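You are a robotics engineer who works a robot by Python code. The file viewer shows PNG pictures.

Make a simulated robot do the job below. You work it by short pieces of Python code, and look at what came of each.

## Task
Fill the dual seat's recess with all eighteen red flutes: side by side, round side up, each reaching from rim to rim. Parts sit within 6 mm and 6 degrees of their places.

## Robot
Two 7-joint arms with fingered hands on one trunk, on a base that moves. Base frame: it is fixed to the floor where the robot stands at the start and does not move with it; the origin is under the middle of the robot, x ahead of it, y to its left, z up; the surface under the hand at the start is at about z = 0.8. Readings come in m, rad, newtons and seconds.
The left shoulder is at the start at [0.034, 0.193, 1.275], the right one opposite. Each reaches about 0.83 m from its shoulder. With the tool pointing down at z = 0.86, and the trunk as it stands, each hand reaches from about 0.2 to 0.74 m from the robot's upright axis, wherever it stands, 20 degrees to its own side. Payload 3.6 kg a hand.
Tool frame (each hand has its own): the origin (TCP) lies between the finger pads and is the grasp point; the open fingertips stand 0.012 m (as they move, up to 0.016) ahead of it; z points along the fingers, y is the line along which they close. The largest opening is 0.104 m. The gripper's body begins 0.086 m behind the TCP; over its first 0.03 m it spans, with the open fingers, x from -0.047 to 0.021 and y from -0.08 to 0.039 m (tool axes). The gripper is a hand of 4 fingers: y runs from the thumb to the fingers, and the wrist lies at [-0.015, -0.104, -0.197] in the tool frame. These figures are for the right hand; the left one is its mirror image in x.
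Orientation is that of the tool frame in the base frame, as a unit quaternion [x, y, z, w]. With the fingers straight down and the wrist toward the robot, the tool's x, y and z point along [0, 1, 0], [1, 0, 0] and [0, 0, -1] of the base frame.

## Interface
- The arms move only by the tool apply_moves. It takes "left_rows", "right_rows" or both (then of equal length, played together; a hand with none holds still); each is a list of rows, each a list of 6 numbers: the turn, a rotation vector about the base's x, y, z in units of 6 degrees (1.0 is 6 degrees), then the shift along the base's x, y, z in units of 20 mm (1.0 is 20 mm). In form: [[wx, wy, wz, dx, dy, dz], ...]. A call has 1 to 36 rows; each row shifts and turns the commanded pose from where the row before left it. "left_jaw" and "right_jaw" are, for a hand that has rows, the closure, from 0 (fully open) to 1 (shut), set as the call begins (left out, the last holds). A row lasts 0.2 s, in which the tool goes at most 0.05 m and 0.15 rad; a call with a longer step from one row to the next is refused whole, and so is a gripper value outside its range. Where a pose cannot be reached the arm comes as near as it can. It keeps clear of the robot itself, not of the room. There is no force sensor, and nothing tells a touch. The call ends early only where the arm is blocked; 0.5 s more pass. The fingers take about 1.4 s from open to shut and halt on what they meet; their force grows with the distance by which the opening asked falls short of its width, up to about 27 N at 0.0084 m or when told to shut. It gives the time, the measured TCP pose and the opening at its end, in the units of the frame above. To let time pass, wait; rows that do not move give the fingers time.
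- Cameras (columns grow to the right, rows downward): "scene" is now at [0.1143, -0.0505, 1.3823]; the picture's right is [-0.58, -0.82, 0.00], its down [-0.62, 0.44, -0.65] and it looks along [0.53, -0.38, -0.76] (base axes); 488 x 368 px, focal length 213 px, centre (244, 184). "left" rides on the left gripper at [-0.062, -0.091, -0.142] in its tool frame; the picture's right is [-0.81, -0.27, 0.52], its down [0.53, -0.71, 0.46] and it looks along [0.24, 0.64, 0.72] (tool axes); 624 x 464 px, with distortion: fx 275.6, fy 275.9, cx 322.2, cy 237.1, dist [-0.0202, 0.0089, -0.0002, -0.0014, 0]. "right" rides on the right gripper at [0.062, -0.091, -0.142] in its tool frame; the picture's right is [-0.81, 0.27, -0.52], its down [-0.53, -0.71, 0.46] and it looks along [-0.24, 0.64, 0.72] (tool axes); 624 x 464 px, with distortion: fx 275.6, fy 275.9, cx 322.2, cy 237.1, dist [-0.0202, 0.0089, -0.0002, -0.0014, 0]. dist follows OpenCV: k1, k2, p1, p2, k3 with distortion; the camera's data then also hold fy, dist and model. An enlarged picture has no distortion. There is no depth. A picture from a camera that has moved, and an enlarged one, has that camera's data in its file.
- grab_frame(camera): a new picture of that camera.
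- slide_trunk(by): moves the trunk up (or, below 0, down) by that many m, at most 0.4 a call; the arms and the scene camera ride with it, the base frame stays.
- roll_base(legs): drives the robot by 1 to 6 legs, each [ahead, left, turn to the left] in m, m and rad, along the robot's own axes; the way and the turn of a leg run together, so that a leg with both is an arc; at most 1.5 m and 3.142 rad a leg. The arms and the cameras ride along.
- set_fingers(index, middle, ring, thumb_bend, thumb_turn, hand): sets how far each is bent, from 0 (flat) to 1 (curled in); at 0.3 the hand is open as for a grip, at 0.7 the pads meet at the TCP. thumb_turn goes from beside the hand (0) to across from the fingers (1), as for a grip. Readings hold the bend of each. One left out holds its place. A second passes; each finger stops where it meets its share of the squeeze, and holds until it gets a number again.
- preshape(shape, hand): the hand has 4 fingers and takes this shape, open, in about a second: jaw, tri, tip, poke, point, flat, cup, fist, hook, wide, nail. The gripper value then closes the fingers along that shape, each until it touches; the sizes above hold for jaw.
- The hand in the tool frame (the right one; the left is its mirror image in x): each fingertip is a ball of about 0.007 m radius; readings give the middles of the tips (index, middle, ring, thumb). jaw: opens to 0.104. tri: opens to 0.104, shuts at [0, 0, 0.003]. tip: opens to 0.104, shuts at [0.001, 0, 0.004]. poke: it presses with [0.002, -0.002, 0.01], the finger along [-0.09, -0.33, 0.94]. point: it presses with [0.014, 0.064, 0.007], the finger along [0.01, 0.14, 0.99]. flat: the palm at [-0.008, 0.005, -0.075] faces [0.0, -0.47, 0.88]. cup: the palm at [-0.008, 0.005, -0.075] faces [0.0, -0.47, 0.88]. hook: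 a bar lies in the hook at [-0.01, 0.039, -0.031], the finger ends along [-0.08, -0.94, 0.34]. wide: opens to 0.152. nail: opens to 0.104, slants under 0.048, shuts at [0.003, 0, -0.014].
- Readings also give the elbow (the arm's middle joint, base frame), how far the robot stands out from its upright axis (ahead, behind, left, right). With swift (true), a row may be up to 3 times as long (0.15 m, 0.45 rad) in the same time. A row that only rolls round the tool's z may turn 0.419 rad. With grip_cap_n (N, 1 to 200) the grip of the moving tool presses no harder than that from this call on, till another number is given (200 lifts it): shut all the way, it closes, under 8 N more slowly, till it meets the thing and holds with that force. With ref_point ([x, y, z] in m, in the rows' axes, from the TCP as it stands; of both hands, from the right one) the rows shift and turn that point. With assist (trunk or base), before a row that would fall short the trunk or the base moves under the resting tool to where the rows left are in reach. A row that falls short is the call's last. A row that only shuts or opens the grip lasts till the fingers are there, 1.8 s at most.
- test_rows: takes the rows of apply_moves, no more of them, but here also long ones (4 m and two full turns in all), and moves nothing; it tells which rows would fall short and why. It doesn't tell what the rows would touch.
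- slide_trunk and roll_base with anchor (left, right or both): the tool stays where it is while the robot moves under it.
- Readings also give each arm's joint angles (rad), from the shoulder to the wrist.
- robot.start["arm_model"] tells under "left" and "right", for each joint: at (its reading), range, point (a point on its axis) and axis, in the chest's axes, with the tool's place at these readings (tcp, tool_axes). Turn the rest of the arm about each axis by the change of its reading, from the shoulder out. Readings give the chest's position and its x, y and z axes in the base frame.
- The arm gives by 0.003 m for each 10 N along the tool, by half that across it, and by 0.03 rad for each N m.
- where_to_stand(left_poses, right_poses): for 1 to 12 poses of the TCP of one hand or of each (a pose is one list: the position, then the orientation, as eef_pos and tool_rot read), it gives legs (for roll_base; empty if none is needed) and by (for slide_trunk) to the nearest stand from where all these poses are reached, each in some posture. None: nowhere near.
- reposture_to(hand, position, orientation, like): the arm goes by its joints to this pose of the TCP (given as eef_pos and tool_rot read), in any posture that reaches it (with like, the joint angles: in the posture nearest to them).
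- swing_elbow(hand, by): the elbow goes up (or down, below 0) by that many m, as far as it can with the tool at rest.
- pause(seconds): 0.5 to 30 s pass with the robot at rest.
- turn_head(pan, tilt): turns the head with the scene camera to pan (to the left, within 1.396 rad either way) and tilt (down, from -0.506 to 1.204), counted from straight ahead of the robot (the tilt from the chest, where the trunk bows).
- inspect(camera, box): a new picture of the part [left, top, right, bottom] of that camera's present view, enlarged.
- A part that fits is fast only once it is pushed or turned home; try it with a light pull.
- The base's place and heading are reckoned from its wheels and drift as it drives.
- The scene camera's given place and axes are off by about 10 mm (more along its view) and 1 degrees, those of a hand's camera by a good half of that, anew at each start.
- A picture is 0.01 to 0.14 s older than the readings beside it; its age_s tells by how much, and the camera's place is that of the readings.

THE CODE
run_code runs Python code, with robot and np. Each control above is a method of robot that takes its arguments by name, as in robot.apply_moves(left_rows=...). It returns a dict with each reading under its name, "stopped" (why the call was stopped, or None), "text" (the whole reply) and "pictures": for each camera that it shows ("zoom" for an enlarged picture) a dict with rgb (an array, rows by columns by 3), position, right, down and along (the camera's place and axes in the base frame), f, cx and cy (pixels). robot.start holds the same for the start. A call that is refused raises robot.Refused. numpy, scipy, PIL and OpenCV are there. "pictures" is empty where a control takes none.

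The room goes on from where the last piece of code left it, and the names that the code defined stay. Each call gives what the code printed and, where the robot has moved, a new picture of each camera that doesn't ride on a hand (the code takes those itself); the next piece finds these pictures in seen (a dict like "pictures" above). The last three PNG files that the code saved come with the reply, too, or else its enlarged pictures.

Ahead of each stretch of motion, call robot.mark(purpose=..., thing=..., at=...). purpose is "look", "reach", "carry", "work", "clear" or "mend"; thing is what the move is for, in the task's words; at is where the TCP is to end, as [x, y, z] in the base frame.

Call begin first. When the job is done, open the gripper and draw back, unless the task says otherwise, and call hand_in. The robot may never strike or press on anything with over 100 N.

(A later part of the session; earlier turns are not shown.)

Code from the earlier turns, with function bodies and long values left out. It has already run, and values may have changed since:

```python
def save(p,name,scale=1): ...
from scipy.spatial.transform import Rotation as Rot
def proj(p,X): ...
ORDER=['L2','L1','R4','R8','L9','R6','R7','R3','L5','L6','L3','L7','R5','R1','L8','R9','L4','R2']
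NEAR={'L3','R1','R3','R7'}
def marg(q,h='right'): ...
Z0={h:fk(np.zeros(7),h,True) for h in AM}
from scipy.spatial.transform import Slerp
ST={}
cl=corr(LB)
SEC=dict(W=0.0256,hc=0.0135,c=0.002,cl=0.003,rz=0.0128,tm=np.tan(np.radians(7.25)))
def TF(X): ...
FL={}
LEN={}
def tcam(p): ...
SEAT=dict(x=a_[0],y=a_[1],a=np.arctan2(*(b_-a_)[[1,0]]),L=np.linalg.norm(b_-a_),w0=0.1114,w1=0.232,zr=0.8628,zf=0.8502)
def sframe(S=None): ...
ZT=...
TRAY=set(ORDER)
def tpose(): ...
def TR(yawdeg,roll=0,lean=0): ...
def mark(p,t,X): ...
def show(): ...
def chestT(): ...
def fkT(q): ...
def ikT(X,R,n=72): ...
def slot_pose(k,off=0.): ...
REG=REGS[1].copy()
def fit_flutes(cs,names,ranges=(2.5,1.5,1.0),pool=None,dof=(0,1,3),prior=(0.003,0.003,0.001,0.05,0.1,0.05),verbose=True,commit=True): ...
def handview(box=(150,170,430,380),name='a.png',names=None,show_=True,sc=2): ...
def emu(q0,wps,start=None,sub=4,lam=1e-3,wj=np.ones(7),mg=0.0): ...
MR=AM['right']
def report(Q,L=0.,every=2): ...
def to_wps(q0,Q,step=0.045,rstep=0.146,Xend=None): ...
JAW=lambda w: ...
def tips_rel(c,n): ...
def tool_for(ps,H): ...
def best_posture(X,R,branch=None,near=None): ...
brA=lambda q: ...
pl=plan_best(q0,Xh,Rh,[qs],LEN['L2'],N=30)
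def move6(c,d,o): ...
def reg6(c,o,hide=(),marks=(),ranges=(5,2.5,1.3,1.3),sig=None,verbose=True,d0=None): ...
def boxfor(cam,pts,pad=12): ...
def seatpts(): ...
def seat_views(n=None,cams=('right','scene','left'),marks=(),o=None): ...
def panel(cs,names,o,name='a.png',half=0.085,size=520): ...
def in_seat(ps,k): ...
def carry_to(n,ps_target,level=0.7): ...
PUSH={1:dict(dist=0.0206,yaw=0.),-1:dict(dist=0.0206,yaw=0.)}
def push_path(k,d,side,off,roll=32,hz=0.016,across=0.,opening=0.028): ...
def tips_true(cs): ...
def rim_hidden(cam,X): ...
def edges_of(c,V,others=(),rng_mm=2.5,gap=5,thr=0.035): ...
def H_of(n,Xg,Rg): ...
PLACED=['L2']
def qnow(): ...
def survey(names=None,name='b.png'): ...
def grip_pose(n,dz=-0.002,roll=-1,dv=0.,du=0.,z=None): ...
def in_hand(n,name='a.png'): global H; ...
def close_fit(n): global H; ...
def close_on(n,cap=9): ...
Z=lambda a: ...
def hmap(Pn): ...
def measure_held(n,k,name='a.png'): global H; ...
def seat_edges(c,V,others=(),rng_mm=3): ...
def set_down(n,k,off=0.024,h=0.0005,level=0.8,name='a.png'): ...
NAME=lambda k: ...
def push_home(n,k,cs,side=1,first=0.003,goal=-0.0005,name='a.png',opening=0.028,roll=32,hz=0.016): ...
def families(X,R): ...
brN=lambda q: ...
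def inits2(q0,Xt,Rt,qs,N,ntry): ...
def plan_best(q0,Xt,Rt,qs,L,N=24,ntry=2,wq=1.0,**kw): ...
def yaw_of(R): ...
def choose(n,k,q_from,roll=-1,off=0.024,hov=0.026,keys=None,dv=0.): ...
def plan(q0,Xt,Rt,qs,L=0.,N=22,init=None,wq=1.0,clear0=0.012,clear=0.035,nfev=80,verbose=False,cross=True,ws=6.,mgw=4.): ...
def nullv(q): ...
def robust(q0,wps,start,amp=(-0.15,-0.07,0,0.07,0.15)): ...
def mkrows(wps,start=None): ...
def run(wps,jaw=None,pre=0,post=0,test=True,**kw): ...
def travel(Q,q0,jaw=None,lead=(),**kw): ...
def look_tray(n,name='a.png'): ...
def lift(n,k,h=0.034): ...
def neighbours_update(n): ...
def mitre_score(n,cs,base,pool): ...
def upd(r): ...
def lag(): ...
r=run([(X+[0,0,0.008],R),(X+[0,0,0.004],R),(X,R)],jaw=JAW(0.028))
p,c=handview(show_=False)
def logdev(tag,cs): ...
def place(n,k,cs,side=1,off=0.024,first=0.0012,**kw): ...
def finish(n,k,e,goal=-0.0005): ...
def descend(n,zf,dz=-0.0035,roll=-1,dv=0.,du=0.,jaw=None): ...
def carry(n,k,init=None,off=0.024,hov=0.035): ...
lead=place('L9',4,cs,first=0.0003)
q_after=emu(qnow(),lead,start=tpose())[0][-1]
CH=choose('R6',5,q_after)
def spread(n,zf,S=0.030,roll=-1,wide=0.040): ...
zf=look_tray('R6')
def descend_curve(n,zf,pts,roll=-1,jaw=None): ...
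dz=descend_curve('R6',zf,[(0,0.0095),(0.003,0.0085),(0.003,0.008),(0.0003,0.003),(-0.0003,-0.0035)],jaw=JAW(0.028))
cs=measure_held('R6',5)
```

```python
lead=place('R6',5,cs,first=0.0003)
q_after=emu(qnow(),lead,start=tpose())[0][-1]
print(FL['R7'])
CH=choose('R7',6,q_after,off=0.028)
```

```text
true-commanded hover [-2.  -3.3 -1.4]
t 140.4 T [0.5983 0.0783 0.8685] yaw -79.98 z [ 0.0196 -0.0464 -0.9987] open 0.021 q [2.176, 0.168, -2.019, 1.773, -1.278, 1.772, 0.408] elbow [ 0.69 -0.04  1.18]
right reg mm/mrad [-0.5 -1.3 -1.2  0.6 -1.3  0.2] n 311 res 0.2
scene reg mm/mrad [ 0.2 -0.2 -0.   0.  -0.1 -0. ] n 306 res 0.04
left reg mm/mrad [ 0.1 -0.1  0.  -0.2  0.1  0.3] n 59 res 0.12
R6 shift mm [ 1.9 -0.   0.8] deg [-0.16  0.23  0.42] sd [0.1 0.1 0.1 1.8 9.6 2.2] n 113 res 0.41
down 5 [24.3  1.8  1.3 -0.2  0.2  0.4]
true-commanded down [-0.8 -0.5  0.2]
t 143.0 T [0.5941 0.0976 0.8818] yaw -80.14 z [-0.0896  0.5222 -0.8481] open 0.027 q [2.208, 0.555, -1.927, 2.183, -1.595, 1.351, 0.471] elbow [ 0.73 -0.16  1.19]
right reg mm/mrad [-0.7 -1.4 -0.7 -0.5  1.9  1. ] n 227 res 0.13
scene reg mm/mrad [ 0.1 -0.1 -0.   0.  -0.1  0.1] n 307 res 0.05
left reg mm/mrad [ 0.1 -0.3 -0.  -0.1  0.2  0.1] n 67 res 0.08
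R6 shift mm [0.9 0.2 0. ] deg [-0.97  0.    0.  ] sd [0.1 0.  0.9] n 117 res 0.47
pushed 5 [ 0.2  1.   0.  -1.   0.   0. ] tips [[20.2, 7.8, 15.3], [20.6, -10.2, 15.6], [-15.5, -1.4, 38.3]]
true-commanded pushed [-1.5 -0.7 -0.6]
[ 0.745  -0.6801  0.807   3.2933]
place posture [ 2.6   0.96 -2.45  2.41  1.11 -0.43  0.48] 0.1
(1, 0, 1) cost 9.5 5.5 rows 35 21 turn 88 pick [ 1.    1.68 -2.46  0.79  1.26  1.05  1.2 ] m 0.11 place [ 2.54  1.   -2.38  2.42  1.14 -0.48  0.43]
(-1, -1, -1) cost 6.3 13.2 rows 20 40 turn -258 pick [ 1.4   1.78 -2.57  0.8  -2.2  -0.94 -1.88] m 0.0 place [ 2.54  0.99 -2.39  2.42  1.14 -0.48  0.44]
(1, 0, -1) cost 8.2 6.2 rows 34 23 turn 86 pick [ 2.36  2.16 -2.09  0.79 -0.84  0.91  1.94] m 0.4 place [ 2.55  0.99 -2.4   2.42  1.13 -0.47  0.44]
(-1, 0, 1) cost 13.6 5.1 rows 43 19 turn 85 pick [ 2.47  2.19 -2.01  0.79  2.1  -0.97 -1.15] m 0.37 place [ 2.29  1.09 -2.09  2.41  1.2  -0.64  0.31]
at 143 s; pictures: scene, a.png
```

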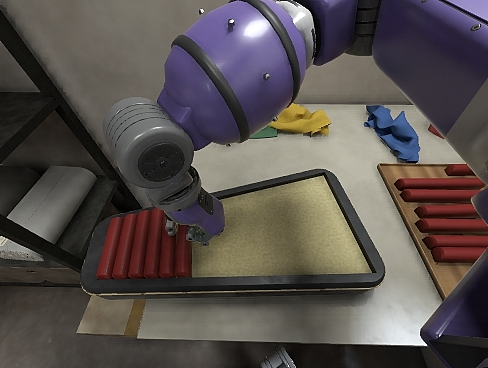

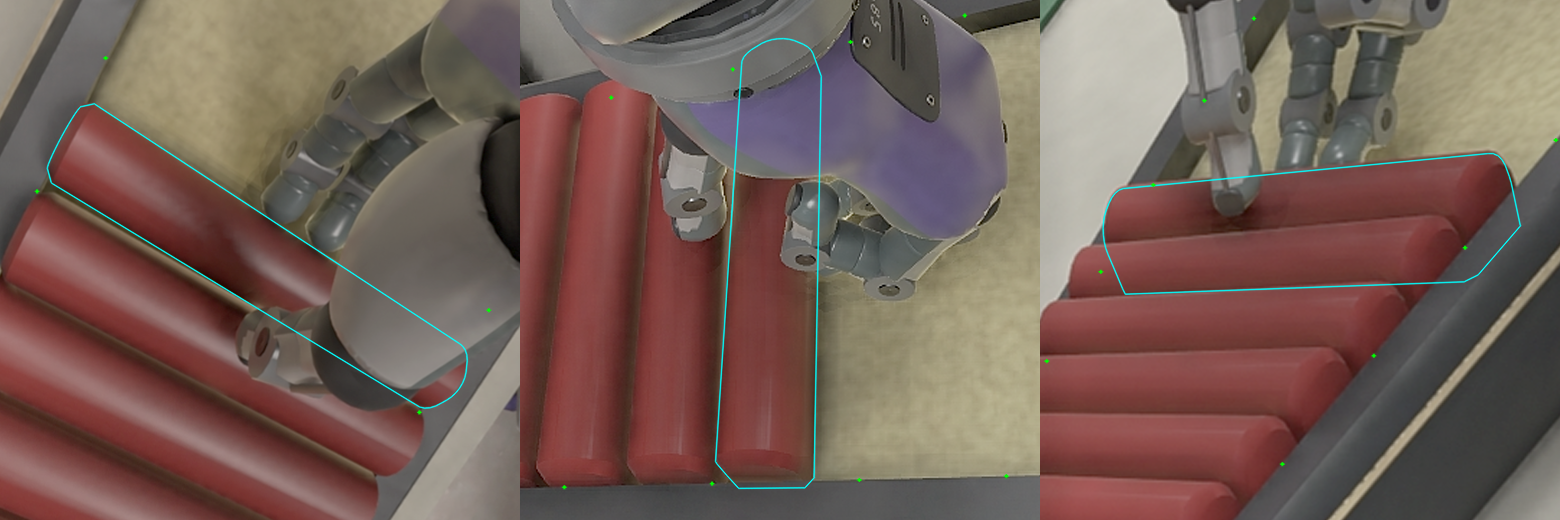

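```python
def sim_place(k,q,off,side):
    X,R,_=fkT(q); X1=X-[0,0,0.035]; o,ds,ns=sframe(); pt=np.array([0,side*0.0215,0.0033]); R1=TR(np.degrees(SEAT['a'])+(0 if side>0 else 180),side*32)
    P0=X1+R@pt; P1=slot_pose(k)[:3]+ds*0.0206+[0,0,0.016]; sl=Slerp([0,1],Rot.from_matrix([R,R1]))
    w=[(X1,R)]+[(P0+(P1-P0)*f-sl(f).as_matrix()@pt,sl(f).as_matrix()) for f in (.25,.5,.75,1)]; w.append((w[-1][0]+ds*0.012+[0,0,0.02],R1))
    Qe,err=emu(q,w); print('place sim err',err.max().round(4),'margins',[round(float(marg(a).min()),2) for a in Qe],Qe[-1].round(2)); return Qe
sim_place(6,CH[0][4][-1],0.028,-1); report(CH[0][3],0,4); report(CH[0][4],0.155,3)
mark('reach',NAME(6),grip_pose('R7')[0])
travel(CH[0][3],q_after,lead=lead,jaw=JAW(0.033))
survey(name=None); zf=look_tray('R7',name='b.png')
```

```text
place sim err 0.0001 margins [0.14, 0.13, 0.14, 0.16, 0.2, 0.15] [ 1.88  1.34 -2.    2.36  0.42  0.02  0.66]
0 [0.605 0.064 0.903] yaw -92 z [-0.01  0.47 -0.89] clr 0.02 q [ 2.26  0.63 -1.91  2.21 -1.46  1.42  0.6 ] el [ 0.73 -0.18  1.2 ]
4 [ 0.648 -0.045  0.91 ] yaw -138 z [ 0.1   0.17 -0.98] clr 0.034 q [ 2.3   0.94 -1.98  2.12 -1.15  1.52  0.95] el [ 0.72 -0.28  1.2 ]
8 [ 0.689 -0.166  0.911] yaw -183 z [-0.03  0.05 -1.  ] clr 0.035 q [ 2.33  1.42 -2.04  1.94 -0.98  1.6   1.1 ] el [ 0.65 -0.41  1.17]
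12 [ 0.722 -0.296  0.898] yaw -228 z [-0.1   0.14 -0.98] clr 0.073 q [ 2.33  1.83 -2.03  1.62 -0.87  1.63  1.19] el [ 0.55 -0.48  1.14]
16 [ 0.74  -0.436  0.885] yaw 87 z [-0.    0.19 -0.98] clr 0.037 q [ 2.31  2.09 -1.96  1.3  -0.81  1.52  1.36] el [ 0.48 -0.5   1.12]
20 [ 0.747 -0.577  0.87 ] yaw 43 z [ 0.05  0.08 -1.  ] clr 0.022 q [ 2.27  2.2  -1.93  1.05 -0.82  1.22  1.66] el [ 0.44 -0.51  1.12]
23 [ 0.745 -0.68   0.849] yaw 9 z [ 0.02  0.   -1.  ] clr 0.001 q [ 2.26  2.18 -2.    0.85 -0.84  0.92  1.99] el [ 0.45 -0.51  1.12]
0 [ 0.75  -0.647  0.863] yaw 14 z [ 0.02  0.01 -1.  ] clr 0.001 q [ 2.17  2.22 -1.94  1.03 -0.86  0.91  2.02] el [ 0.43 -0.51  1.13]
3 [ 0.766 -0.534  0.885] yaw 29 z [ 0.03  0.02 -1.  ] clr 0.022 q [ 2.05  2.28 -1.85  1.46 -0.92  0.84  2.1 ] el [ 0.41 -0.51  1.16]
6 [ 0.781 -0.412  0.904] yaw 45 z [ 0.04  0.06 -1.  ] clr 0.063 q [ 2.    2.23 -1.78  1.75 -0.97  0.8   2.17] el [ 0.43 -0.51  1.17]
9 [ 0.793 -0.288  0.915] yaw 60 z [ 0.06  0.15 -0.99] clr 0.027 q [ 2.02  2.08 -1.78  1.91 -0.96  0.75  2.19] el [ 0.48 -0.51  1.16]
12 [ 0.796 -0.165  0.915] yaw 73 z [ 0.05  0.3  -0.95] clr 0.027 q [ 2.13  1.85 -1.92  1.95 -0.82  0.63  2.06] el [ 0.54 -0.49  1.15]
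15 [ 0.782 -0.058  0.911] yaw 80 z [ 0.02  0.47 -0.88] clr 0.028 q [ 2.21  1.62 -2.13  1.97 -0.41  0.4   1.69] el [ 0.61 -0.45  1.15]
18 [ 0.735 -0.002  0.913] yaw 74 z [ 0.12  0.47 -0.87] clr 0.027 q [ 2.22  1.56 -2.21  2.25  0.32 -0.07  0.96] el [ 0.62 -0.44  1.15]
21 [0.667 0.036 0.901] yaw 85 z [ 0.03  0.2  -0.98] clr 0.01 q [ 2.44  1.27 -2.35  2.37  0.86 -0.4   0.58] el [ 0.68 -0.37  1.18]
23 [0.602 0.048 0.903] yaw -260 z [-0.    0.02 -1.  ] clr 0.012 q [ 2.55  0.99 -2.4   2.42  1.13 -0.47  0.44] el [ 0.71 -0.3   1.23]
rows 36 emu err 0.0001 end [ 2.27  2.18 -2.    0.85 -0.86  0.93  2.  ]
t 150.8 T [ 0.7468 -0.6794  0.85  ] yaw 8.51 z [ 0.0216  0.0015 -0.9998] open 0.0316 q [2.269, 2.176, -2.007, 0.846, -0.852, 0.92, 1.99] elbow [ 0.45 -0.51  1.12]
seat check [ 0.2 -0.3 -0.1  0.1 -0.   0. ] {0: [-0.1, -0.4, 0.5], 1: [-0.1, -0.3, 0.1], 2: [-0.2, 0.3, 0.6], 3: [-0.3, -0.3, 0.3], 4: [-0.5, 0.2, 0.4], 5: [0.2, 1.0, -1.0]}
R7 shift mm [-0.2  0.1  0.7] deg [0.14 0.   0.  ] sd [0.1 0.1 0.2 1.4] n 72 res 0.28
tips (along, across, over the round centre) mm [[10.9, -24.1, 23.3], [-7.3, -24.3, 22.3], [1.9, 24.2, 23.1]]
at 151 s; pictures: scene, b.png
```

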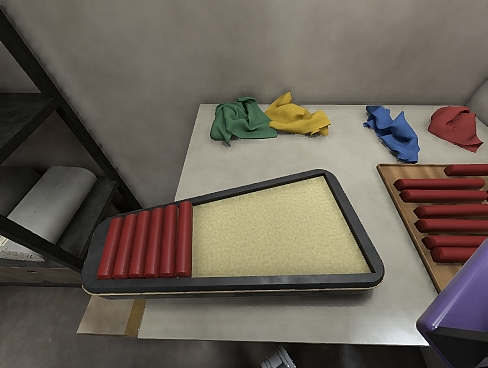

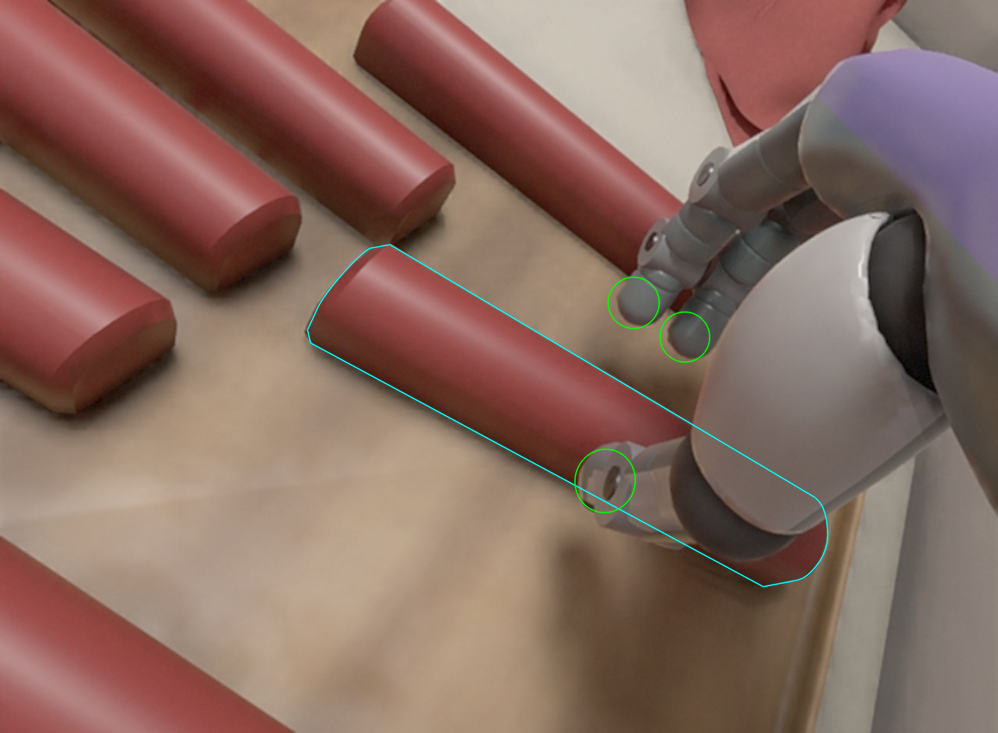

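```python
dz=descend('R7',zf,roll=0)
assert dz<-0.001
close_on('R7'); lift('R7',6)
BIAS=np.array([0.001,0.0,0])
carry('R7',6,CH[0][4],off=0.028); cs=measure_held('R7',6)
```

```text
t 151.9 T [ 0.7473 -0.6814  0.822 ] yaw 9.73 z [-0.0017  0.001  -1.    ] open 0.0316 q [2.396, 2.121, -2.129, 0.707, -0.838, 0.955, 1.908] elbow [ 0.47 -0.5   1.11]
R7 shift mm [ 0.7  0.  -1.4] deg [-0.44  0.    0.  ] sd [0.1 0.1 0.1 1.1] n 84 res 0.33
tips (along, across, over the round centre) mm [[7.2, -24.2, -3.8], [-11.0, -24.8, -4.8], [-2.8, 23.9, -2.9]]
dz -2.7 lag [ 0.1 -0.7  0.3]
t 153.2 T [ 0.7472 -0.6816  0.822 ] yaw 9.73 z [-0.0017  0.001  -1.    ] open 0.0209 q [2.396, 2.121, -2.129, 0.707, -0.838, 0.955, 1.908] elbow [ 0.47 -0.5   1.11]
R7 shift mm [-0.2  0.2  0.4] deg [0.05 0.   0.  ] sd [0.1 0.1 0.1 1. ] n 85 res 0.23
tips (along, across, over the round centre) mm [[7.3, -16.8, -3.6], [-11.5, -17.2, -4.0], [-1.4, 18.1, -2.4]]
t 154.2 T [ 0.7465 -0.6831  0.8544] yaw 9.73 z [-0.0027 -0.0008 -1.    ] open 0.0199 q [2.243, 2.145, -2.009, 0.805, -0.829, 0.958, 1.972] elbow [ 0.46 -0.51  1.13]
R7 shift mm [-0.9  0.2 -0.7] deg [ 0.22 -0.45  0.37] sd [ 0.2  0.1  0.4  3.5 13.2  6.3] n 84 res 0.2
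in hand [ 0.0024 -0.0007  0.016 ] opening 0.0199
carry cost 6.1
rows 23 emu err 0.0005 end [ 2.69  0.86 -2.57  2.4   1.04 -0.36  0.64]
t 159.6 T [0.6067 0.0507 0.9038] yaw -261.94 z [ 0.0001 -0.0082 -1.    ] open 0.0196 q [2.311, 1.063, -2.115, 2.403, 1.18, -0.651, 0.368] elbow [ 0.71 -0.32  1.19]
right reg mm/mrad [ 0.1 -1.  -1.  -0.3  0.2  0.1] n 137 res 0.1
scene reg mm/mrad [ 0.1 -0.2 -0.1  0.  -0.1  0.1] n 234 res 0.06
left reg mm/mrad [-0.  -0.3 -0.  -0.2  0.2  0.2] n 62 res 0.1
R7 shift mm [-0.8 -0.6  2.3] deg [ 0.39 -0.29  0.01] sd [0.1 0.1 0.1 0.7 5.5 1. ] n 201 res 0.39
slot 6 [28.   2.1 37.6 -0.7 -0.4  0.4]
at 160 s; pictures: scene, b.png, a.png
```

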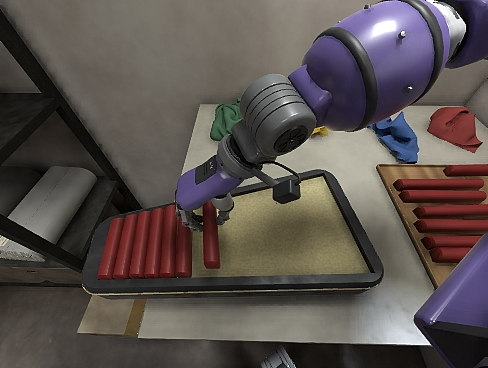

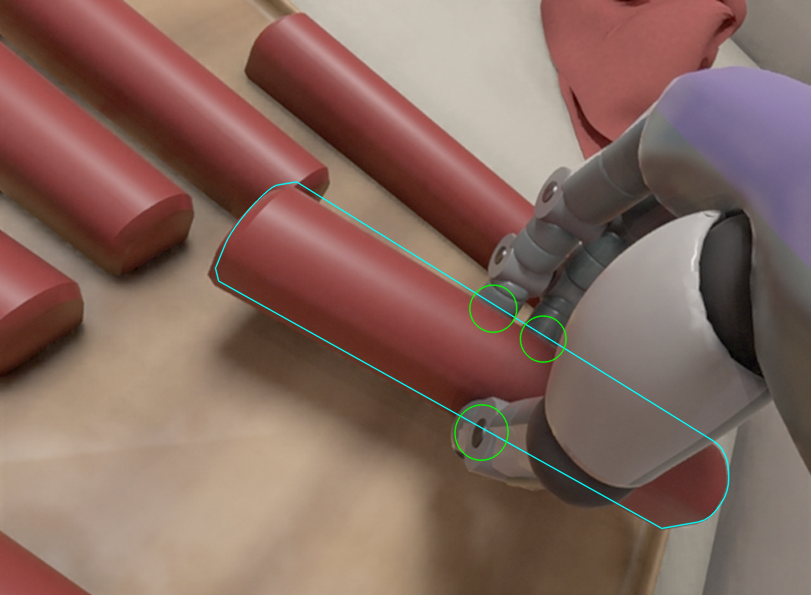

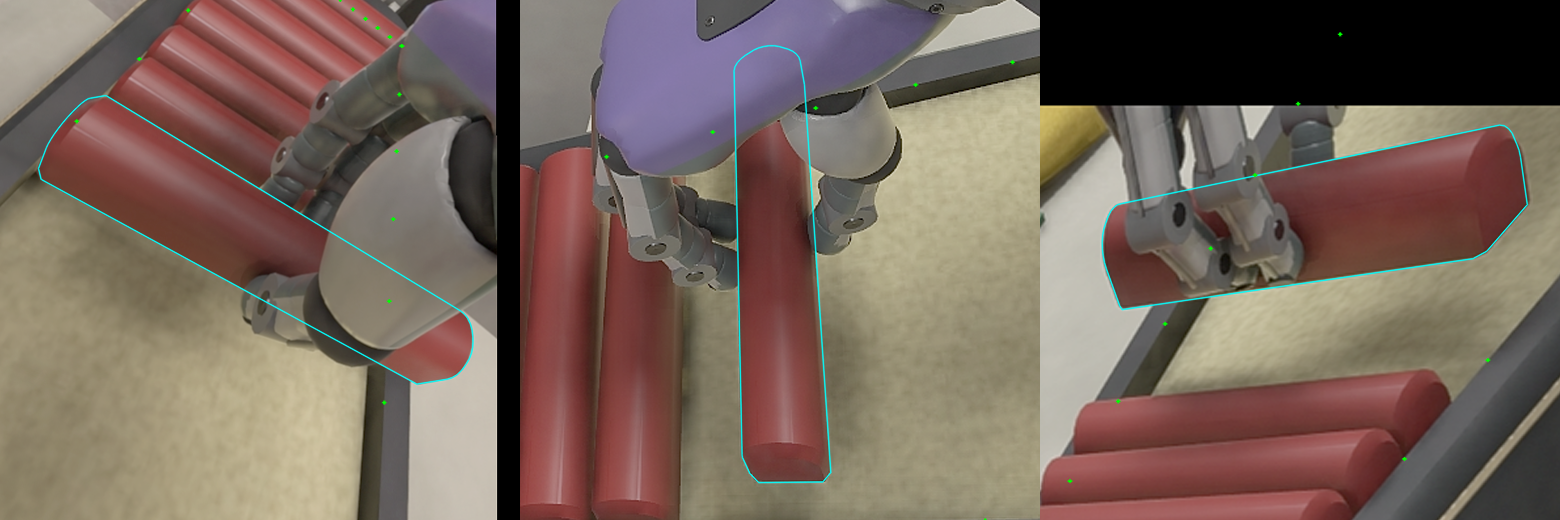

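```python
logdev('hover',cs)
cs=set_down('R7',6,off=0.028,name='b.png'); e=in_seat(FL['R7'],6); logdev('down',cs); assert abs(e[2])<2.5 and abs(e[5])<2
e,cs=push_home('R7',6,cs,side=-1,first=0.003); logdev('pushed',cs)
```

```text
true-commanded hover [ 0.7 -0.2 -0.3]
t 160.7 T [0.6041 0.0489 0.8673] yaw -261.38 z [-0.0103 -0.0153 -0.9998] open 0.0193 q [2.227, 1.028, -2.157, 2.358, 1.058, -0.593, 0.41] elbow [ 0.71 -0.3   1.18]
right reg mm/mrad [-1.3 -0.4 -0.5 -1.1  0.2  0.7] n 159 res 0.18
scene reg mm/mrad [ 0.1 -0.2 -0.1  0.  -0.1  0. ] n 230 res 0.06
left reg mm/mrad [ 0.2 -0.1  0.  -0.1  0.1  0.1] n 46 res 0.07
R7 shift mm [ 0.9  0.2 -0.1] deg [-0.21 -1.22 -0.05] sd [0.1 0.1 0.1 1.  6.2 1.2] n 167 res 0.25
down 6 [28.   1.   0.4 -0.2 -1.2 -0.1]
true-commanded down [-1.2 -1.1  0.6]
t 163.3 T [0.5983 0.0695 0.8816] yaw -260.24 z [-0.089   0.5223 -0.8481] open 0.0274 q [1.623, 1.293, -1.777, 2.309, 0.689, -0.003, 0.335] elbow [ 0.66 -0.38  1.11]
right reg mm/mrad [-0.6 -1.5  0.8  0.3  0.3  0.9] n 85 res 0.08
scene reg mm/mrad [ 0.1 -0.1  0.  -0.1 -0.1  0.1] n 133 res 0.07
left reg mm/mrad [ 0.1 -0.1  0.  -0.   0.1  0. ] n 43 res 0.08
R7 shift mm [-0.6 -1.   0. ] deg [4.26 0.   0.  ] sd [0.1 0.1 1.4] n 125 res 0.73
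pushed 6 [ 3.9 -0.8  0.   4.3  0.   0. ] tips [[-17.1, -8.6, 39.6], [-17.1, 9.7, 38.5], [20.7, -0.4, 16.6]]
true-commanded pushed [-1.5 -1.3  1.1]
at 163 s; pictures: scene, b.png, a.png
```

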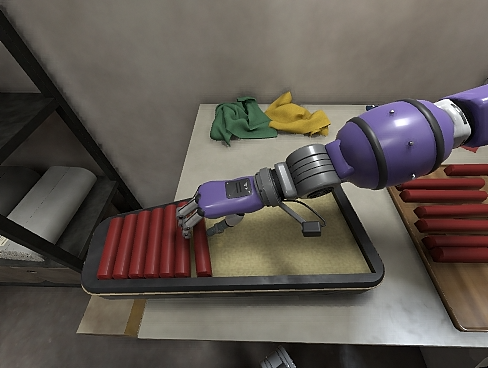

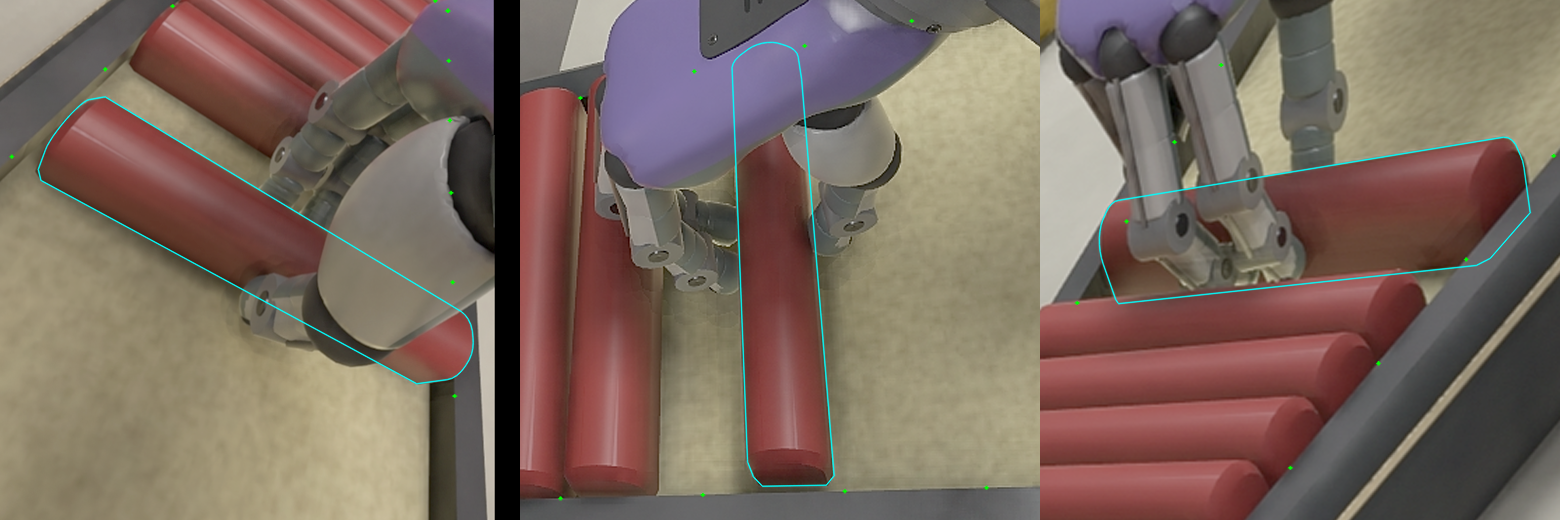

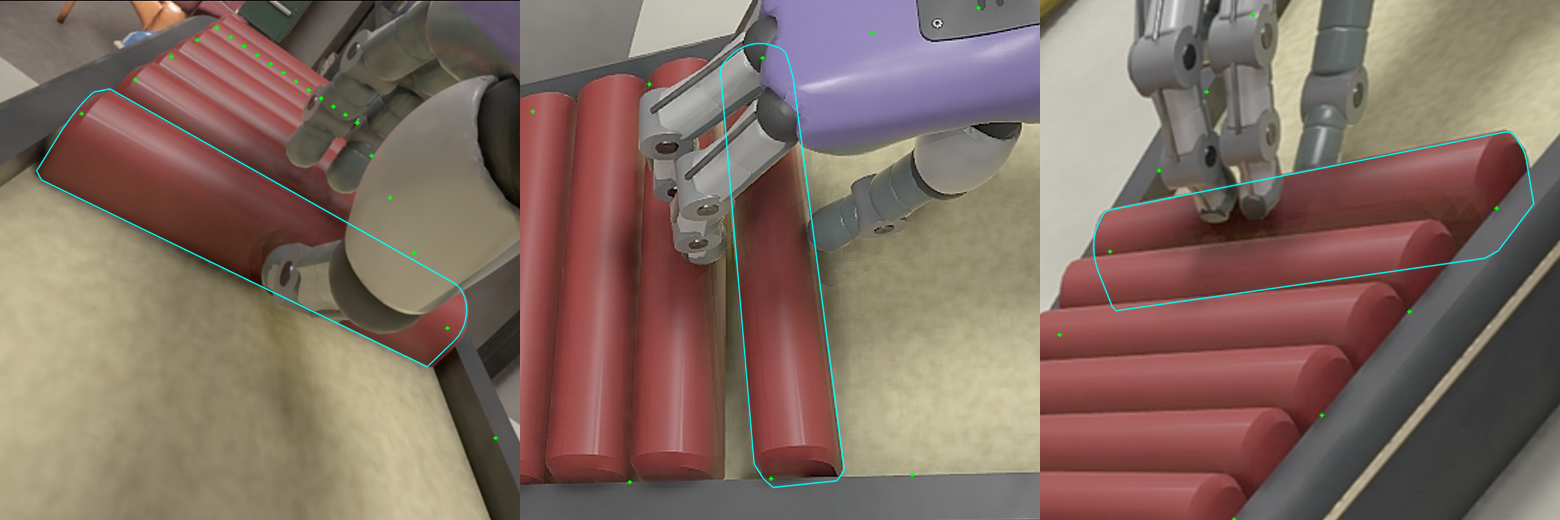

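```python
def remeasure(n,k,name='a.png'):
    cs=seat_views(n,marks=PLACED[-4:-1])
    fit_flutes(cs,[n],pool=[n]+PLACED,dof=(0,1,3),ranges=(5,3,2,1.2),prior=(.005,.005,.003,.05,.05,.05)); e=in_seat(FL[n],k)
    o,ds,ns=sframe(); t_=tips_true(cs)-FL[n][:3]; print('now',k,e,'tips',np.round(np.c_[t_@ds,t_@ns,t_[:,2]]*1000,1).tolist())
    if name: panel(cs,[n],FL[n][:3],name,half=max(0.085,LEN[n]*0.6))
    return e,cs
X_,R_=tpose(); o,ds,ns=sframe()
run([(X_+ds*0.004-ns*0.010,R_),(X_+ds*0.005-ns*0.030,R_),(X_-ns*0.032,R_),(X_-ds*0.0042-ns*0.032,R_)])
FL['R7']=slot_pose(6); e,cs=remeasure('R7',6)
```

```text
t 164.5 T [0.5678 0.0686 0.8822] yaw -260.28 z [-0.0867  0.5212 -0.849 ] open 0.0274 q [1.237, 1.29, -1.414, 2.402, 0.578, -0.124, 0.367] elbow [ 0.65 -0.4   1.08]
right reg mm/mrad [1.  0.3 0.4 2.1 0.7 3.9] n 81 res 0.13
scene reg mm/mrad [ 0.1 -0.1 -0.   0.   0.   0.1] n 93 res 0.07
left reg mm/mrad [ 0.1 -0.2 -0.  -0.   0.2  0. ] n 53 res 0.07
R7 shift mm [-0.3  0.5  0. ] deg [0.8 0.  0. ] sd [0.1 0.1 1.1] n 129 res 0.54
now 6 [-0.6 -0.2  0.   0.8  0.   0. ] tips [[-18.4, -37.5, 39.7], [-18.4, -19.2, 38.7], [19.5, -29.3, 16.8]]
at 165 s; pictures: scene, a.png
```

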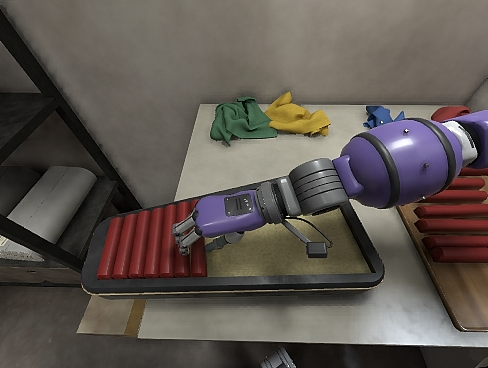

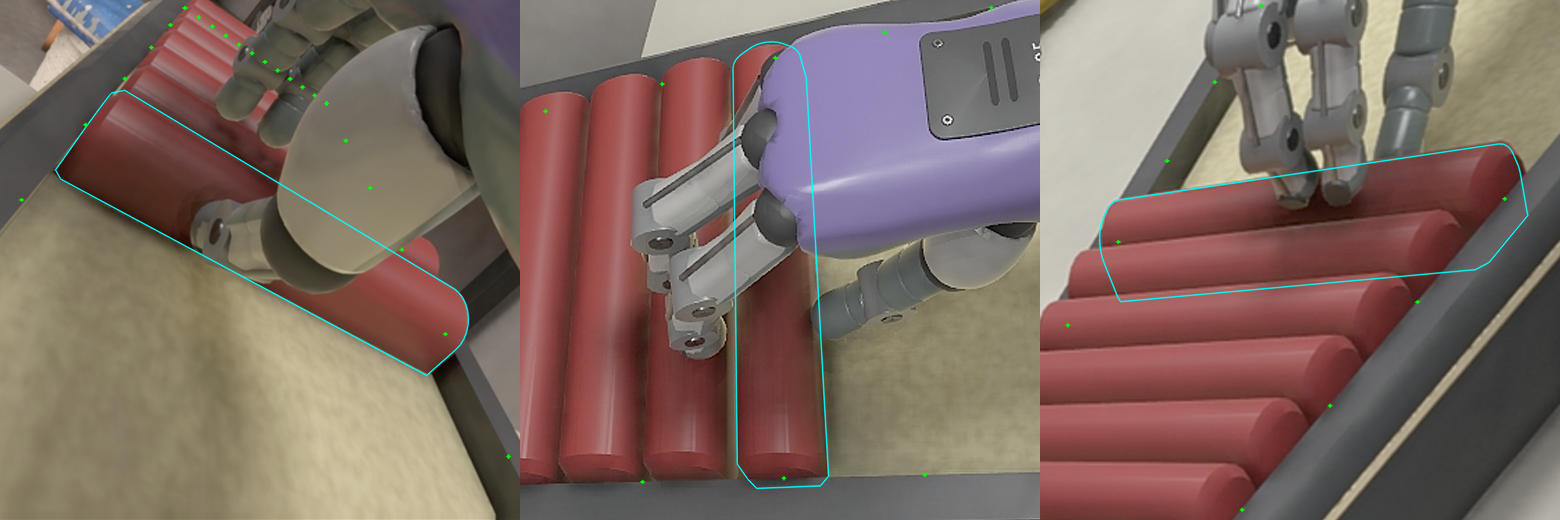

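```python
lead=finish('R7',6,e)
q_after=emu(qnow(),lead,start=tpose())[0][-1]
CH=choose('R3',7,q_after,off=0.028)
report(CH[0][3],every=4); report(CH[0][4],LEN['R3'],every=4)
sim_place(7,CH[0][4][-1],0.028,-1)
```

```text
place posture [-0.26  2.38  0.27  2.44  0.49 -0.15  1.14] 0.07
(1, 0, 1) cost 7.7 5.9 rows 21 21 turn 95 pick [ 0.26  1.62 -2.32  1.32  1.9   1.45  0.81] m 0.24 place [-0.27  2.35  0.29  2.44  0.65 -0.17  0.97]
(-1, -1, -1) cost 12.9 10.3 rows 38 35 turn -241 pick [-0.11  1.61 -1.98  1.32 -1.22 -1.47 -2.33] m 0.54 place [-0.27  2.34  0.3   2.44  0.7  -0.17  0.92]
(1, 0, -1) tight [ 1.82  2.52 -2.3   1.32 -0.03  0.58  1.5 ]
0 [0.593 0.049 0.9  ] yaw -265 z [-0.06  0.61 -0.79] clr 0.011 q [ 0.82  1.38 -1.    2.39  0.55  0.04  0.39] el [ 0.62 -0.42  1.09]
4 [ 0.652 -0.033  0.916] yaw 87 z [ 0.01  0.62 -0.78] clr 0.042 q [ 0.28  1.82 -0.64  2.32  1.04  0.53  0.06] el [ 0.62 -0.43  1.22]
8 [ 0.652 -0.182  0.916] yaw 72 z [ 0.14  0.53 -0.84] clr 0.042 q [ 0.34  2.16 -1.26  2.32  1.13  1.06 -0.07] el [ 0.6  -0.41  1.31]
12 [ 0.634 -0.327  0.899] yaw 53 z [ 0.18  0.31 -0.93] clr 0.074 q [ 0.29  2.2  -1.65  2.19  1.21  1.27 -0.03] el [ 0.6  -0.4   1.32]
16 [ 0.616 -0.461  0.884] yaw 34 z [ 0.08  0.12 -0.99] clr 0.036 q [ 0.23  2.14 -1.85  1.96  1.34  1.31  0.21] el [ 0.6  -0.41  1.31]
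20 [ 0.591 -0.587  0.867] yaw 13 z [-0.01  0.04 -1.  ] clr 0.019 q [ 0.23  1.94 -2.07  1.64  1.54  1.35  0.55] el [ 0.6  -0.44  1.25]
23 [ 0.565 -0.677  0.849] yaw -3 z [ 0.02 -0.   -1.  ] clr 0.001 q [ 0.25  1.68 -2.33  1.36  1.87  1.47  0.82] el [ 0.58 -0.47  1.18]
0 [ 0.577 -0.647  0.864] yaw 5 z [ 0.02  0.03 -1.  ] clr -0.0 q [ 0.25  1.77 -2.26  1.43  1.72  1.48  0.72] el [ 0.59 -0.46  1.21]
4 [ 0.631 -0.539  0.891] yaw 34 z [ 0.12  0.13 -0.98] clr 0.027 q [ 0.25  1.98 -1.98  1.6   1.36  1.52  0.39] el [ 0.6  -0.44  1.26]
8 [ 0.68  -0.426  0.893] yaw 63 z [ 0.13  0.36 -0.92] clr 0.028 q [ 0.27  2.03 -1.65  1.61  1.02  1.51  0.28] el [ 0.6  -0.43  1.27]
12 [ 0.723 -0.302  0.9  ] yaw -269 z [-0.06  0.55 -0.84] clr 0.054 q [ 0.25  1.96 -1.12  1.53  0.6   1.46  0.46] el [ 0.62 -0.42  1.25]
16 [ 0.723 -0.171  0.917] yaw -252 z [-0.18  0.38 -0.91] clr 0.033 q [ 0.1   2.09 -0.58  1.79  0.36  1.1   0.7 ] el [ 0.64 -0.38  1.29]
20 [ 0.67  -0.053  0.91 ] yaw -253 z [-0.08  0.12 -0.99] clr 0.017 q [-0.04  2.34 -0.2   2.21  0.49  0.45  0.85] el [ 0.66 -0.31  1.33]
23 [0.606 0.022 0.903] yaw -260 z [-0.    0.02 -1.  ] clr 0.012 q [-0.27  2.35  0.29  2.44  0.65 -0.17  0.97] el [ 0.68 -0.28  1.31]
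place sim err 0.0001 margins [0.11, 0.11, 0.13, 0.16, 0.0, 0.15] [-0.81  1.76  0.64  2.36  0.71  0.14  0.35]
at 165 s; pictures: none, as the robot has not moved
```

```python
print({k:(np.round(v,3).tolist() if not isinstance(v,(str,dict,type(None))) else v) for k,v in ST.items()})
print(MR['range'].round(2)); cp0,cR0=chestT(); print(cp0,cR0)
bx,by_,h0=ST['robot x, y, heading']; base0=TF([bx,by_,0]); hd0=np.degrees(h0-REG[2]); print(base0,hd0)
print(PUSH,SEAT,SEC)
```

```text
{'stopped': None, 'time': 164.5, 'left_eef_pos': [0.421, 0.337, 1.028], 'left_tool_rot': [0.914, 0.405, -0.002, -0.002], 'left_opening': 0.104, 'left_shape': 'jaw', 'left_bend': [0.3, 0.3, 0.3, 0.3, 0.97], 'left_fingertips': [[-0.007, 0.058, 0.003], [0.01, 0.059, 0.004], [0.028, 0.06, 0.001], [0.001, -0.059, 0.001]], 'left_joint angles': [1.482, 1.967, -1.002, 1.822, 2.365, -1.239, -1.157], 'left_elbow': [0.087, 0.305, 1.233], 'right_eef_pos': [0.552, -0.154, 0.882], 'right_tool_rot': [0.103, 0.956, 0.273, 0.031], 'right_opening': 0.027, 'right_shape': 'tri', 'right_bend': [0.58, 0.59, 0.95, 0.6, 1.0], 'right_fingertips': [[0.009, 0.022, 0.003], [-0.01, 0.021, 0.004], [-0.026, -0.006, -0.056], [0.001, -0.022, 0.003]], 'right_joint angles': [1.237, 1.29, -1.414, 2.402, 0.578, -0.124, 0.367], 'right_elbow': [0.454, -0.616, 1.082], 'trunk travel left (down, up)': [-0.399, 0.137], 'robot x, y, heading': [0.2, -0.175, 0.223], 'stands out': [0.399, 0.26, 0.621, 0.549], 'chest position': [0.251, -0.162, 1.174], 'chest axes': [[0.857, 0.195, -0.476], [-0.222, 0.975, 0.0], [0.464, 0.106, 0.879]], 'head pan, tilt': [-0.599, 0.901], "right joints allow a turn about the tool's z of": [0.0, 0.0]}
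[[-1.15  2.97]
 [-0.4   2.57]
 [-2.57  2.57]
 [ 0.03  2.51]
 [-2.86  2.86]
 [-2.01  2.01]
 [-3.    3.  ]]
[ 0.2919 -0.0517  1.1742] [[ 0.7212 -0.5721  0.3906]
 [ 0.503   0.8202  0.2725]
 [-0.4763 -0.      0.8793]]
[ 0.249  -0.0835  0.    ] 34.8461210272712
{1: {'dist': 0.0206, 'yaw': 0.0}, -1: {'dist': 0.0206, 'yaw': 0.0}} {'x': np.float64(0.5681843189925233), 'y': np.float64(0.24208385132615326), 'a': np.float64(-1.399608608294017), 'L': np.float64(0.4691745146135427), 'w0': np.float64(0.11148441358889917), 'w1': np.float64(0.23159940172544213), 'zr': np.float64(0.8643110594369021), 'zf': np.float64(0.8514923547784438)} {'W': np.float64(0.025160561815215914), 'hc': np.float64(0.01560903044431762), 'c': np.float64(0.0026676331927427896), 'cl': np.float64(0.002856995241019849), 'rz': np.float64(0.012385265411838577), 'tm': np.float64(0.12721606800104693)}
at 165 s; pictures: none, as the robot has not moved
```

```python
_chestT=chestT
OVR=[None]
def chestT():
    return OVR[0] if OVR[0] is not None else _chestT()
def chest_at(tx,ty,hd,dz=0.):
    Rz=Z(hd-hd0); return np.array([tx,ty,0])+Rz@(cp0-base0)+[0,0,dz],Rz@cR0
REM=ORDER[7:]
def task_poses():
    P=[]
    for n in REM:
        k=ORDER.index(n); Xg,Rg=grip_pose(n); side=-1 if n in NEAR else 1
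        Xp,Rp=tool_for(slot_pose(k,0.028 if side<0 else 0.024),H_of(n,Xg,Rg))
        o,ds,ns=sframe(); R1=TR(np.degrees(SEAT['a'])+(0 if side>0 else 180),side*32); X1=slot_pose(k)[:3]+ds*0.0206+[0,0,0.016]-R1@np.array([0,side*0.0215,0.0033])
        P.append((n,k,(Xg,Rg),(Xp+[0,0,0.035],Rp),(X1,R1)))
    return P
TP=task_poses()
def mm(X,R,br=None):
    s,d=ikT(X,R,30); s=[marg(q).min() for q,e in s if q[2]<0.3 and e[1]>-0.68 and e[2]>1.03 and (br is None or br(q))]
    return max(s) if s else -1
brA2=lambda q:q[5]>0 and q[4]<0
import time
for st in [(0.249,-0.0835,35,0),(0.249,-0.0835,35,0.05),(0.21,-0.11,35,0),(0.2,-0.16,35,0),(0.2,-0.2,35,0),(0.22,-0.2,45,0),(0.2,-0.2,20,0),(0.18,-0.25,35,0)]:
    OVR[0]=chest_at(*st); print(st,'shoulder',(OVR[0][0]+OVR[0][1]@Z0['right'][2][1]).round(3))
    print('  pick ',[round(mm(*p[2]),2) for p in TP])
    print('  hover',[round(mm(*p[3],brN if p[0] in NEAR else brA),2) for p in TP])
    print('  push ',[round(mm(*p[4]),2) for p in TP])
OVR[0]=None; print(REM)
```

```text
(0.249, -0.0835, 35, 0) shoulder [ 0.417 -0.199  1.165]
  pick  [np.float64(0.14), np.float64(0.43), np.float64(0.48), np.float64(0.38), np.float64(0.47), np.float64(0.6), np.float64(0.32), np.float64(0.51), np.float64(0.7), np.float64(0.48), np.float64(0.05)]
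  hover [np.float64(0.07), np.float64(0.32), np.float64(0.33), np.float64(0.02), np.float64(0.19), np.float64(0.12), np.float64(0.07), np.float64(0.02), np.float64(0.14), -1, -1]
  push  [np.float64(0.2), np.float64(0.12), np.float64(0.06), np.float64(0.22), -1, -1, np.float64(0.32), -1, np.float64(0.42), -1, -1]
(0.249, -0.0835, 35, 0.05) shoulder [ 0.417 -0.199  1.215]
  pick  [np.float64(0.65), np.float64(0.53), np.float64(0.63), np.float64(0.48), np.float64(0.62), np.float64(0.18), np.float64(0.49), np.float64(0.66), np.float64(0.47), np.float64(0.58), np.float64(0.5)]
  hover [np.float64(0.13), np.float64(0.34), np.float64(0.38), np.float64(0.09), np.float64(0.24), np.float64(0.18), np.float64(0.13), np.float64(0.09), np.float64(0.2), np.float64(0.02), np.float64(0.0)]
  push  [np.float64(0.32), np.float64(0.18), np.float64(0.12), np.float64(0.34), np.float64(0.04), np.float64(0.01), np.float64(0.43), -1, np.float64(0.53), -1, np.float64(0.01)]
(0.21, -0.11, 35, 0) shoulder [ 0.378 -0.226  1.165]
  pick  [np.float64(0.56), np.float64(0.41), np.float64(0.46), np.float64(0.32), np.float64(0.49), np.float64(0.76), np.float64(0.05), np.float64(0.54), np.float64(0.7), np.float64(0.43), np.float64(0.5)]
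  hover [np.float64(0.24), np.float64(0.3), np.float64(0.31), np.float64(0.18), np.float64(0.27), np.float64(0.24), np.float64(0.2), np.float64(0.17), np.float64(0.26), np.float64(0.12), np.float64(0.09)]
  push  [np.float64(0.34), np.float64(0.29), np.float64(0.24), np.float64(0.35), np.float64(0.15), np.float64(0.11), np.float64(0.42), np.float64(0.07), np.float64(0.51), np.float64(0.07), np.float64(0.08)]
(0.2, -0.16, 35, 0) shoulder [ 0.368 -0.276  1.165]
  pick  [np.float64(0.67), np.float64(0.28), np.float64(0.44), np.float64(0.18), np.float64(0.5), np.float64(0.63), np.float64(0.45), np.float64(0.56), np.float64(0.78), np.float64(0.28), np.float64(0.6)]
  hover [np.float64(0.38), np.float64(0.34), np.float64(0.33), np.float64(0.28), np.float64(0.32), np.float64(0.31), np.float64(0.25), np.float64(0.26), np.float64(0.27), np.float64(0.14), np.float64(0.19)]
  push  [np.float64(0.44), np.float64(0.47), np.float64(0.4), np.float64(0.4), np.float64(0.29), np.float64(0.24), np.float64(0.43), np.float64(0.17), np.float64(0.49), np.float64(0.13), np.float64(0.13)]
(0.2, -0.2, 35, 0) shoulder [ 0.368 -0.316  1.165]
  pick  [np.float64(0.64), np.float64(0.18), np.float64(0.33), np.float64(0.06), np.float64(0.41), np.float64(0.56), np.float64(0.49), np.float64(0.56), np.float64(0.71), np.float64(0.17), np.float64(0.53)]
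  hover [np.float64(0.48), np.float64(0.29), np.float64(0.31), np.float64(0.34), np.float64(0.29), np.float64(0.29), np.float64(0.28), np.float64(0.27), np.float64(0.28), np.float64(0.28), np.float64(0.19)]
  push  [np.float64(0.51), np.float64(0.6), np.float64(0.53), np.float64(0.43), np.float64(0.39), np.float64(0.34), np.float64(0.43), np.float64(0.24), np.float64(0.46), np.float64(0.18), np.float64(0.17)]
(0.22, -0.2, 45, 0) shoulder [ 0.405 -0.285  1.165]
  pick  [np.float64(0.35), np.float64(0.18), np.float64(0.32), np.float64(0.1), np.float64(0.38), np.float64(0.62), -1, np.float64(0.45), np.float64(0.7), np.float64(0.2), np.float64(0.06)]
  hover [np.float64(0.28), np.float64(0.29), np.float64(0.3), np.float64(0.16), np.float64(0.29), np.float64(0.25), np.float64(0.12), np.float64(0.25), np.float64(0.13), np.float64(0.16), np.float64(0.11)]
  push  [np.float64(0.34), np.float64(0.41), np.float64(0.33), np.float64(0.28), np.float64(0.21), np.float64(0.15), np.float64(0.3), np.float64(0.07), np.float64(0.35), np.float64(0.02), np.float64(0.0)]
(0.2, -0.2, 20, 0) shoulder [ 0.332 -0.355  1.165]
  pick  [np.float64(0.46), np.float64(0.18), np.float64(0.34), np.float64(0.04), np.float64(0.45), np.float64(0.54), np.float64(0.49), np.float64(0.6), np.float64(1.2), np.float64(0.14), np.float64(0.41)]
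  hover [np.float64(0.7), np.float64(0.16), np.float64(0.22), np.float64(0.55), np.float64(0.34), np.float64(0.36), np.float64(0.46), np.float64(0.34), np.float64(0.44), np.float64(0.27), np.float64(0.31)]
  push  [np.float64(0.71), np.float64(0.57), np.float64(0.63), np.float64(0.61), np.float64(0.61), np.float64(0.55), np.float64(0.58), np.float64(0.45), np.float64(0.59), np.float64(0.37), np.float64(0.34)]
(0.18, -0.25, 35, 0) shoulder [ 0.348 -0.366  1.165]
  pick  [np.float64(0.5), np.float64(0.12), np.float64(0.28), -1, np.float64(0.38), np.float64(0.48), np.float64(0.44), np.float64(0.53), np.float64(0.71), np.float64(0.08), np.float64(0.36)]
  hover [np.float64(0.68), np.float64(0.27), np.float64(0.3), np.float64(0.52), np.float64(0.32), np.float64(0.31), np.float64(0.41), np.float64(0.3), np.float64(0.39), np.float64(0.22), np.float64(0.25)]
  push  [np.float64(0.68), np.float64(0.62), np.float64(0.64), np.float64(0.57), np.float64(0.56), np.float64(0.53), np.float64(0.53), np.float64(0.42), np.float64(0.54), np.float64(0.34), np.float64(0.31)]
['R3', 'L5', 'L6', 'L3', 'L7', 'R5', 'R1', 'L8', 'R9', 'L4', 'R2']
at 165 s; pictures: none, as the robot has not moved
```

```python
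import itertools
t0=time.time(); out=[]
for st in itertools.product((0.18,0.21),(-0.10,-0.14),(15,25),(0,0.04)):
    OVR[0]=chest_at(*st); a=[mm(*p[2]) for p in TP]; b=[mm(*p[3],brN if p[0] in NEAR else brA) for p in TP]; c_=[mm(*p[4]) for p in TP]
    print(st,(OVR[0][0]+OVR[0][1]@Z0['right'][2][1]).round(3),'pick',np.round(min(a),2),np.round(np.mean(a),2),'hover',np.round(min(b),2),np.round(np.mean(b),2),'push',np.round(min(c_),2),np.round(np.mean(c_),2))
OVR[0]=None; print(time.time()-t0)
```

```text
(0.18, -0.1, 15, 0) [ 0.298 -0.266  1.165] pick 0.28 0.57 hover 0.25 0.39 push 0.39 0.55
(0.18, -0.1, 15, 0.04) [ 0.298 -0.266  1.205] pick -1 0.54 hover 0.24 0.42 push 0.42 0.61
(0.18, -0.1, 25, 0) [ 0.325 -0.243  1.165] pick 0.34 0.57 hover 0.18 0.32 push 0.27 0.43
(0.18, -0.1, 25, 0.04) [ 0.325 -0.243  1.205] pick -1 0.53 hover 0.19 0.35 push 0.31 0.49
(0.18, -0.14, 15, 0) [ 0.298 -0.306  1.165] pick 0.22 0.54 hover 0.22 0.41 push 0.41 0.59
(0.18, -0.14, 15, 0.04) [ 0.298 -0.306  1.205] pick 0.31 0.61 hover 0.24 0.42 push 0.45 0.64
(0.18, -0.14, 25, 0) [ 0.325 -0.283  1.165] pick 0.23 0.54 hover 0.24 0.35 push 0.29 0.48
(0.18, -0.14, 25, 0.04) [ 0.325 -0.283  1.205] pick 0.31 0.61 hover 0.25 0.37 push 0.33 0.53
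(0.21, -0.1, 15, 0) [ 0.328 -0.266  1.165] pick 0.27 0.55 hover 0.23 0.35 push 0.27 0.45
(0.21, -0.1, 15, 0.04) [ 0.328 -0.266  1.205] pick 0.35 0.62 hover 0.25 0.37 push 0.31 0.5
(0.21, -0.1, 25, 0) [ 0.355 -0.243  1.165] pick 0.3 0.57 hover 0.15 0.28 push 0.16 0.33
(0.21, -0.1, 25, 0.04) [ 0.355 -0.243  1.205] pick 0.37 0.63 hover 0.19 0.31 push 0.2 0.39
(0.21, -0.14, 15, 0) [ 0.328 -0.306  1.165] pick 0.16 0.5 hover 0.22 0.37 push 0.3 0.5
(0.21, -0.14, 15, 0.04) [ 0.328 -0.306  1.205] pick 0.24 0.58 hover 0.24 0.38 push 0.34 0.55
(0.21, -0.14, 25, 0) [ 0.355 -0.283  1.165] pick 0.17 0.51 hover 0.23 0.33 push 0.18 0.38
(0.21, -0.14, 25, 0.04) [ 0.355 -0.283  1.205] pick 0.26 0.59 hover 0.27 0.34 push 0.22 0.43
19.380396127700806
at 165 s; pictures: none, as the robot has not moved
```

```python
r=robot.grab_frame(camera='scene'); p=r['pictures']['scene']; save(p,'a.png',2); c=tcam(p)
r=robot.grab_frame(camera='left'); pl=r['pictures']['left']; save(pl,'b.png',1); cl=tcam(pl)
print({k:(v if not isinstance(v,np.ndarray) or v.size<10 else '..') for k,v in c.items()})
def moved(c,tx,ty,hd):
    Rz=Z(hd-hd0); q=dict(c); q['position']=np.array([tx,ty,0])+Rz@(np.array(c['position'])-base0)
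    for k in ('right','down','along'): q[k]=Rz@np.array(c[k])
    return q
o,ds,ns=sframe(); corners=np.array([o+ds*s+ns*v+[0,0,0.864] for s,v in((0,.056),(0,-.056),(.469,.116),(.469,-.116))]+[[0.49,-0.78,.81],[0.82,-0.78,.81],[0.82,-0.4,.81]])
for cc in (c,cl):
    print(np.round(proj(cc,corners)).tolist()); print(np.round(proj(moved(cc,0.19,-0.10,15),corners)).tolist(), moved(cc,0.19,-0.10,15)['position'])
```

```text
Traceback (most recent call last):
  File "code95", line 1, in <module>
    r=robot.grab_frame(camera='scene'); p=r['pictures']['scene']; save(p,'a.png',2); c=tcam(p)
                                                                                       ~~~~^^^
  File "code25", line 3, in tcam
    c=corr(p); Rz=rod([0,0,1],-REG[2]); c.update(position=TF(c['position']),right=Rz@c['right'],down=Rz@c['down'],along=Rz@c['along'])
  File "code7", line 4, in corr
    c=(cal or CAL)[p['cam']]
                   ~^^^^^^^
KeyError: 'cam'
at 165 s; pictures: a.png
```

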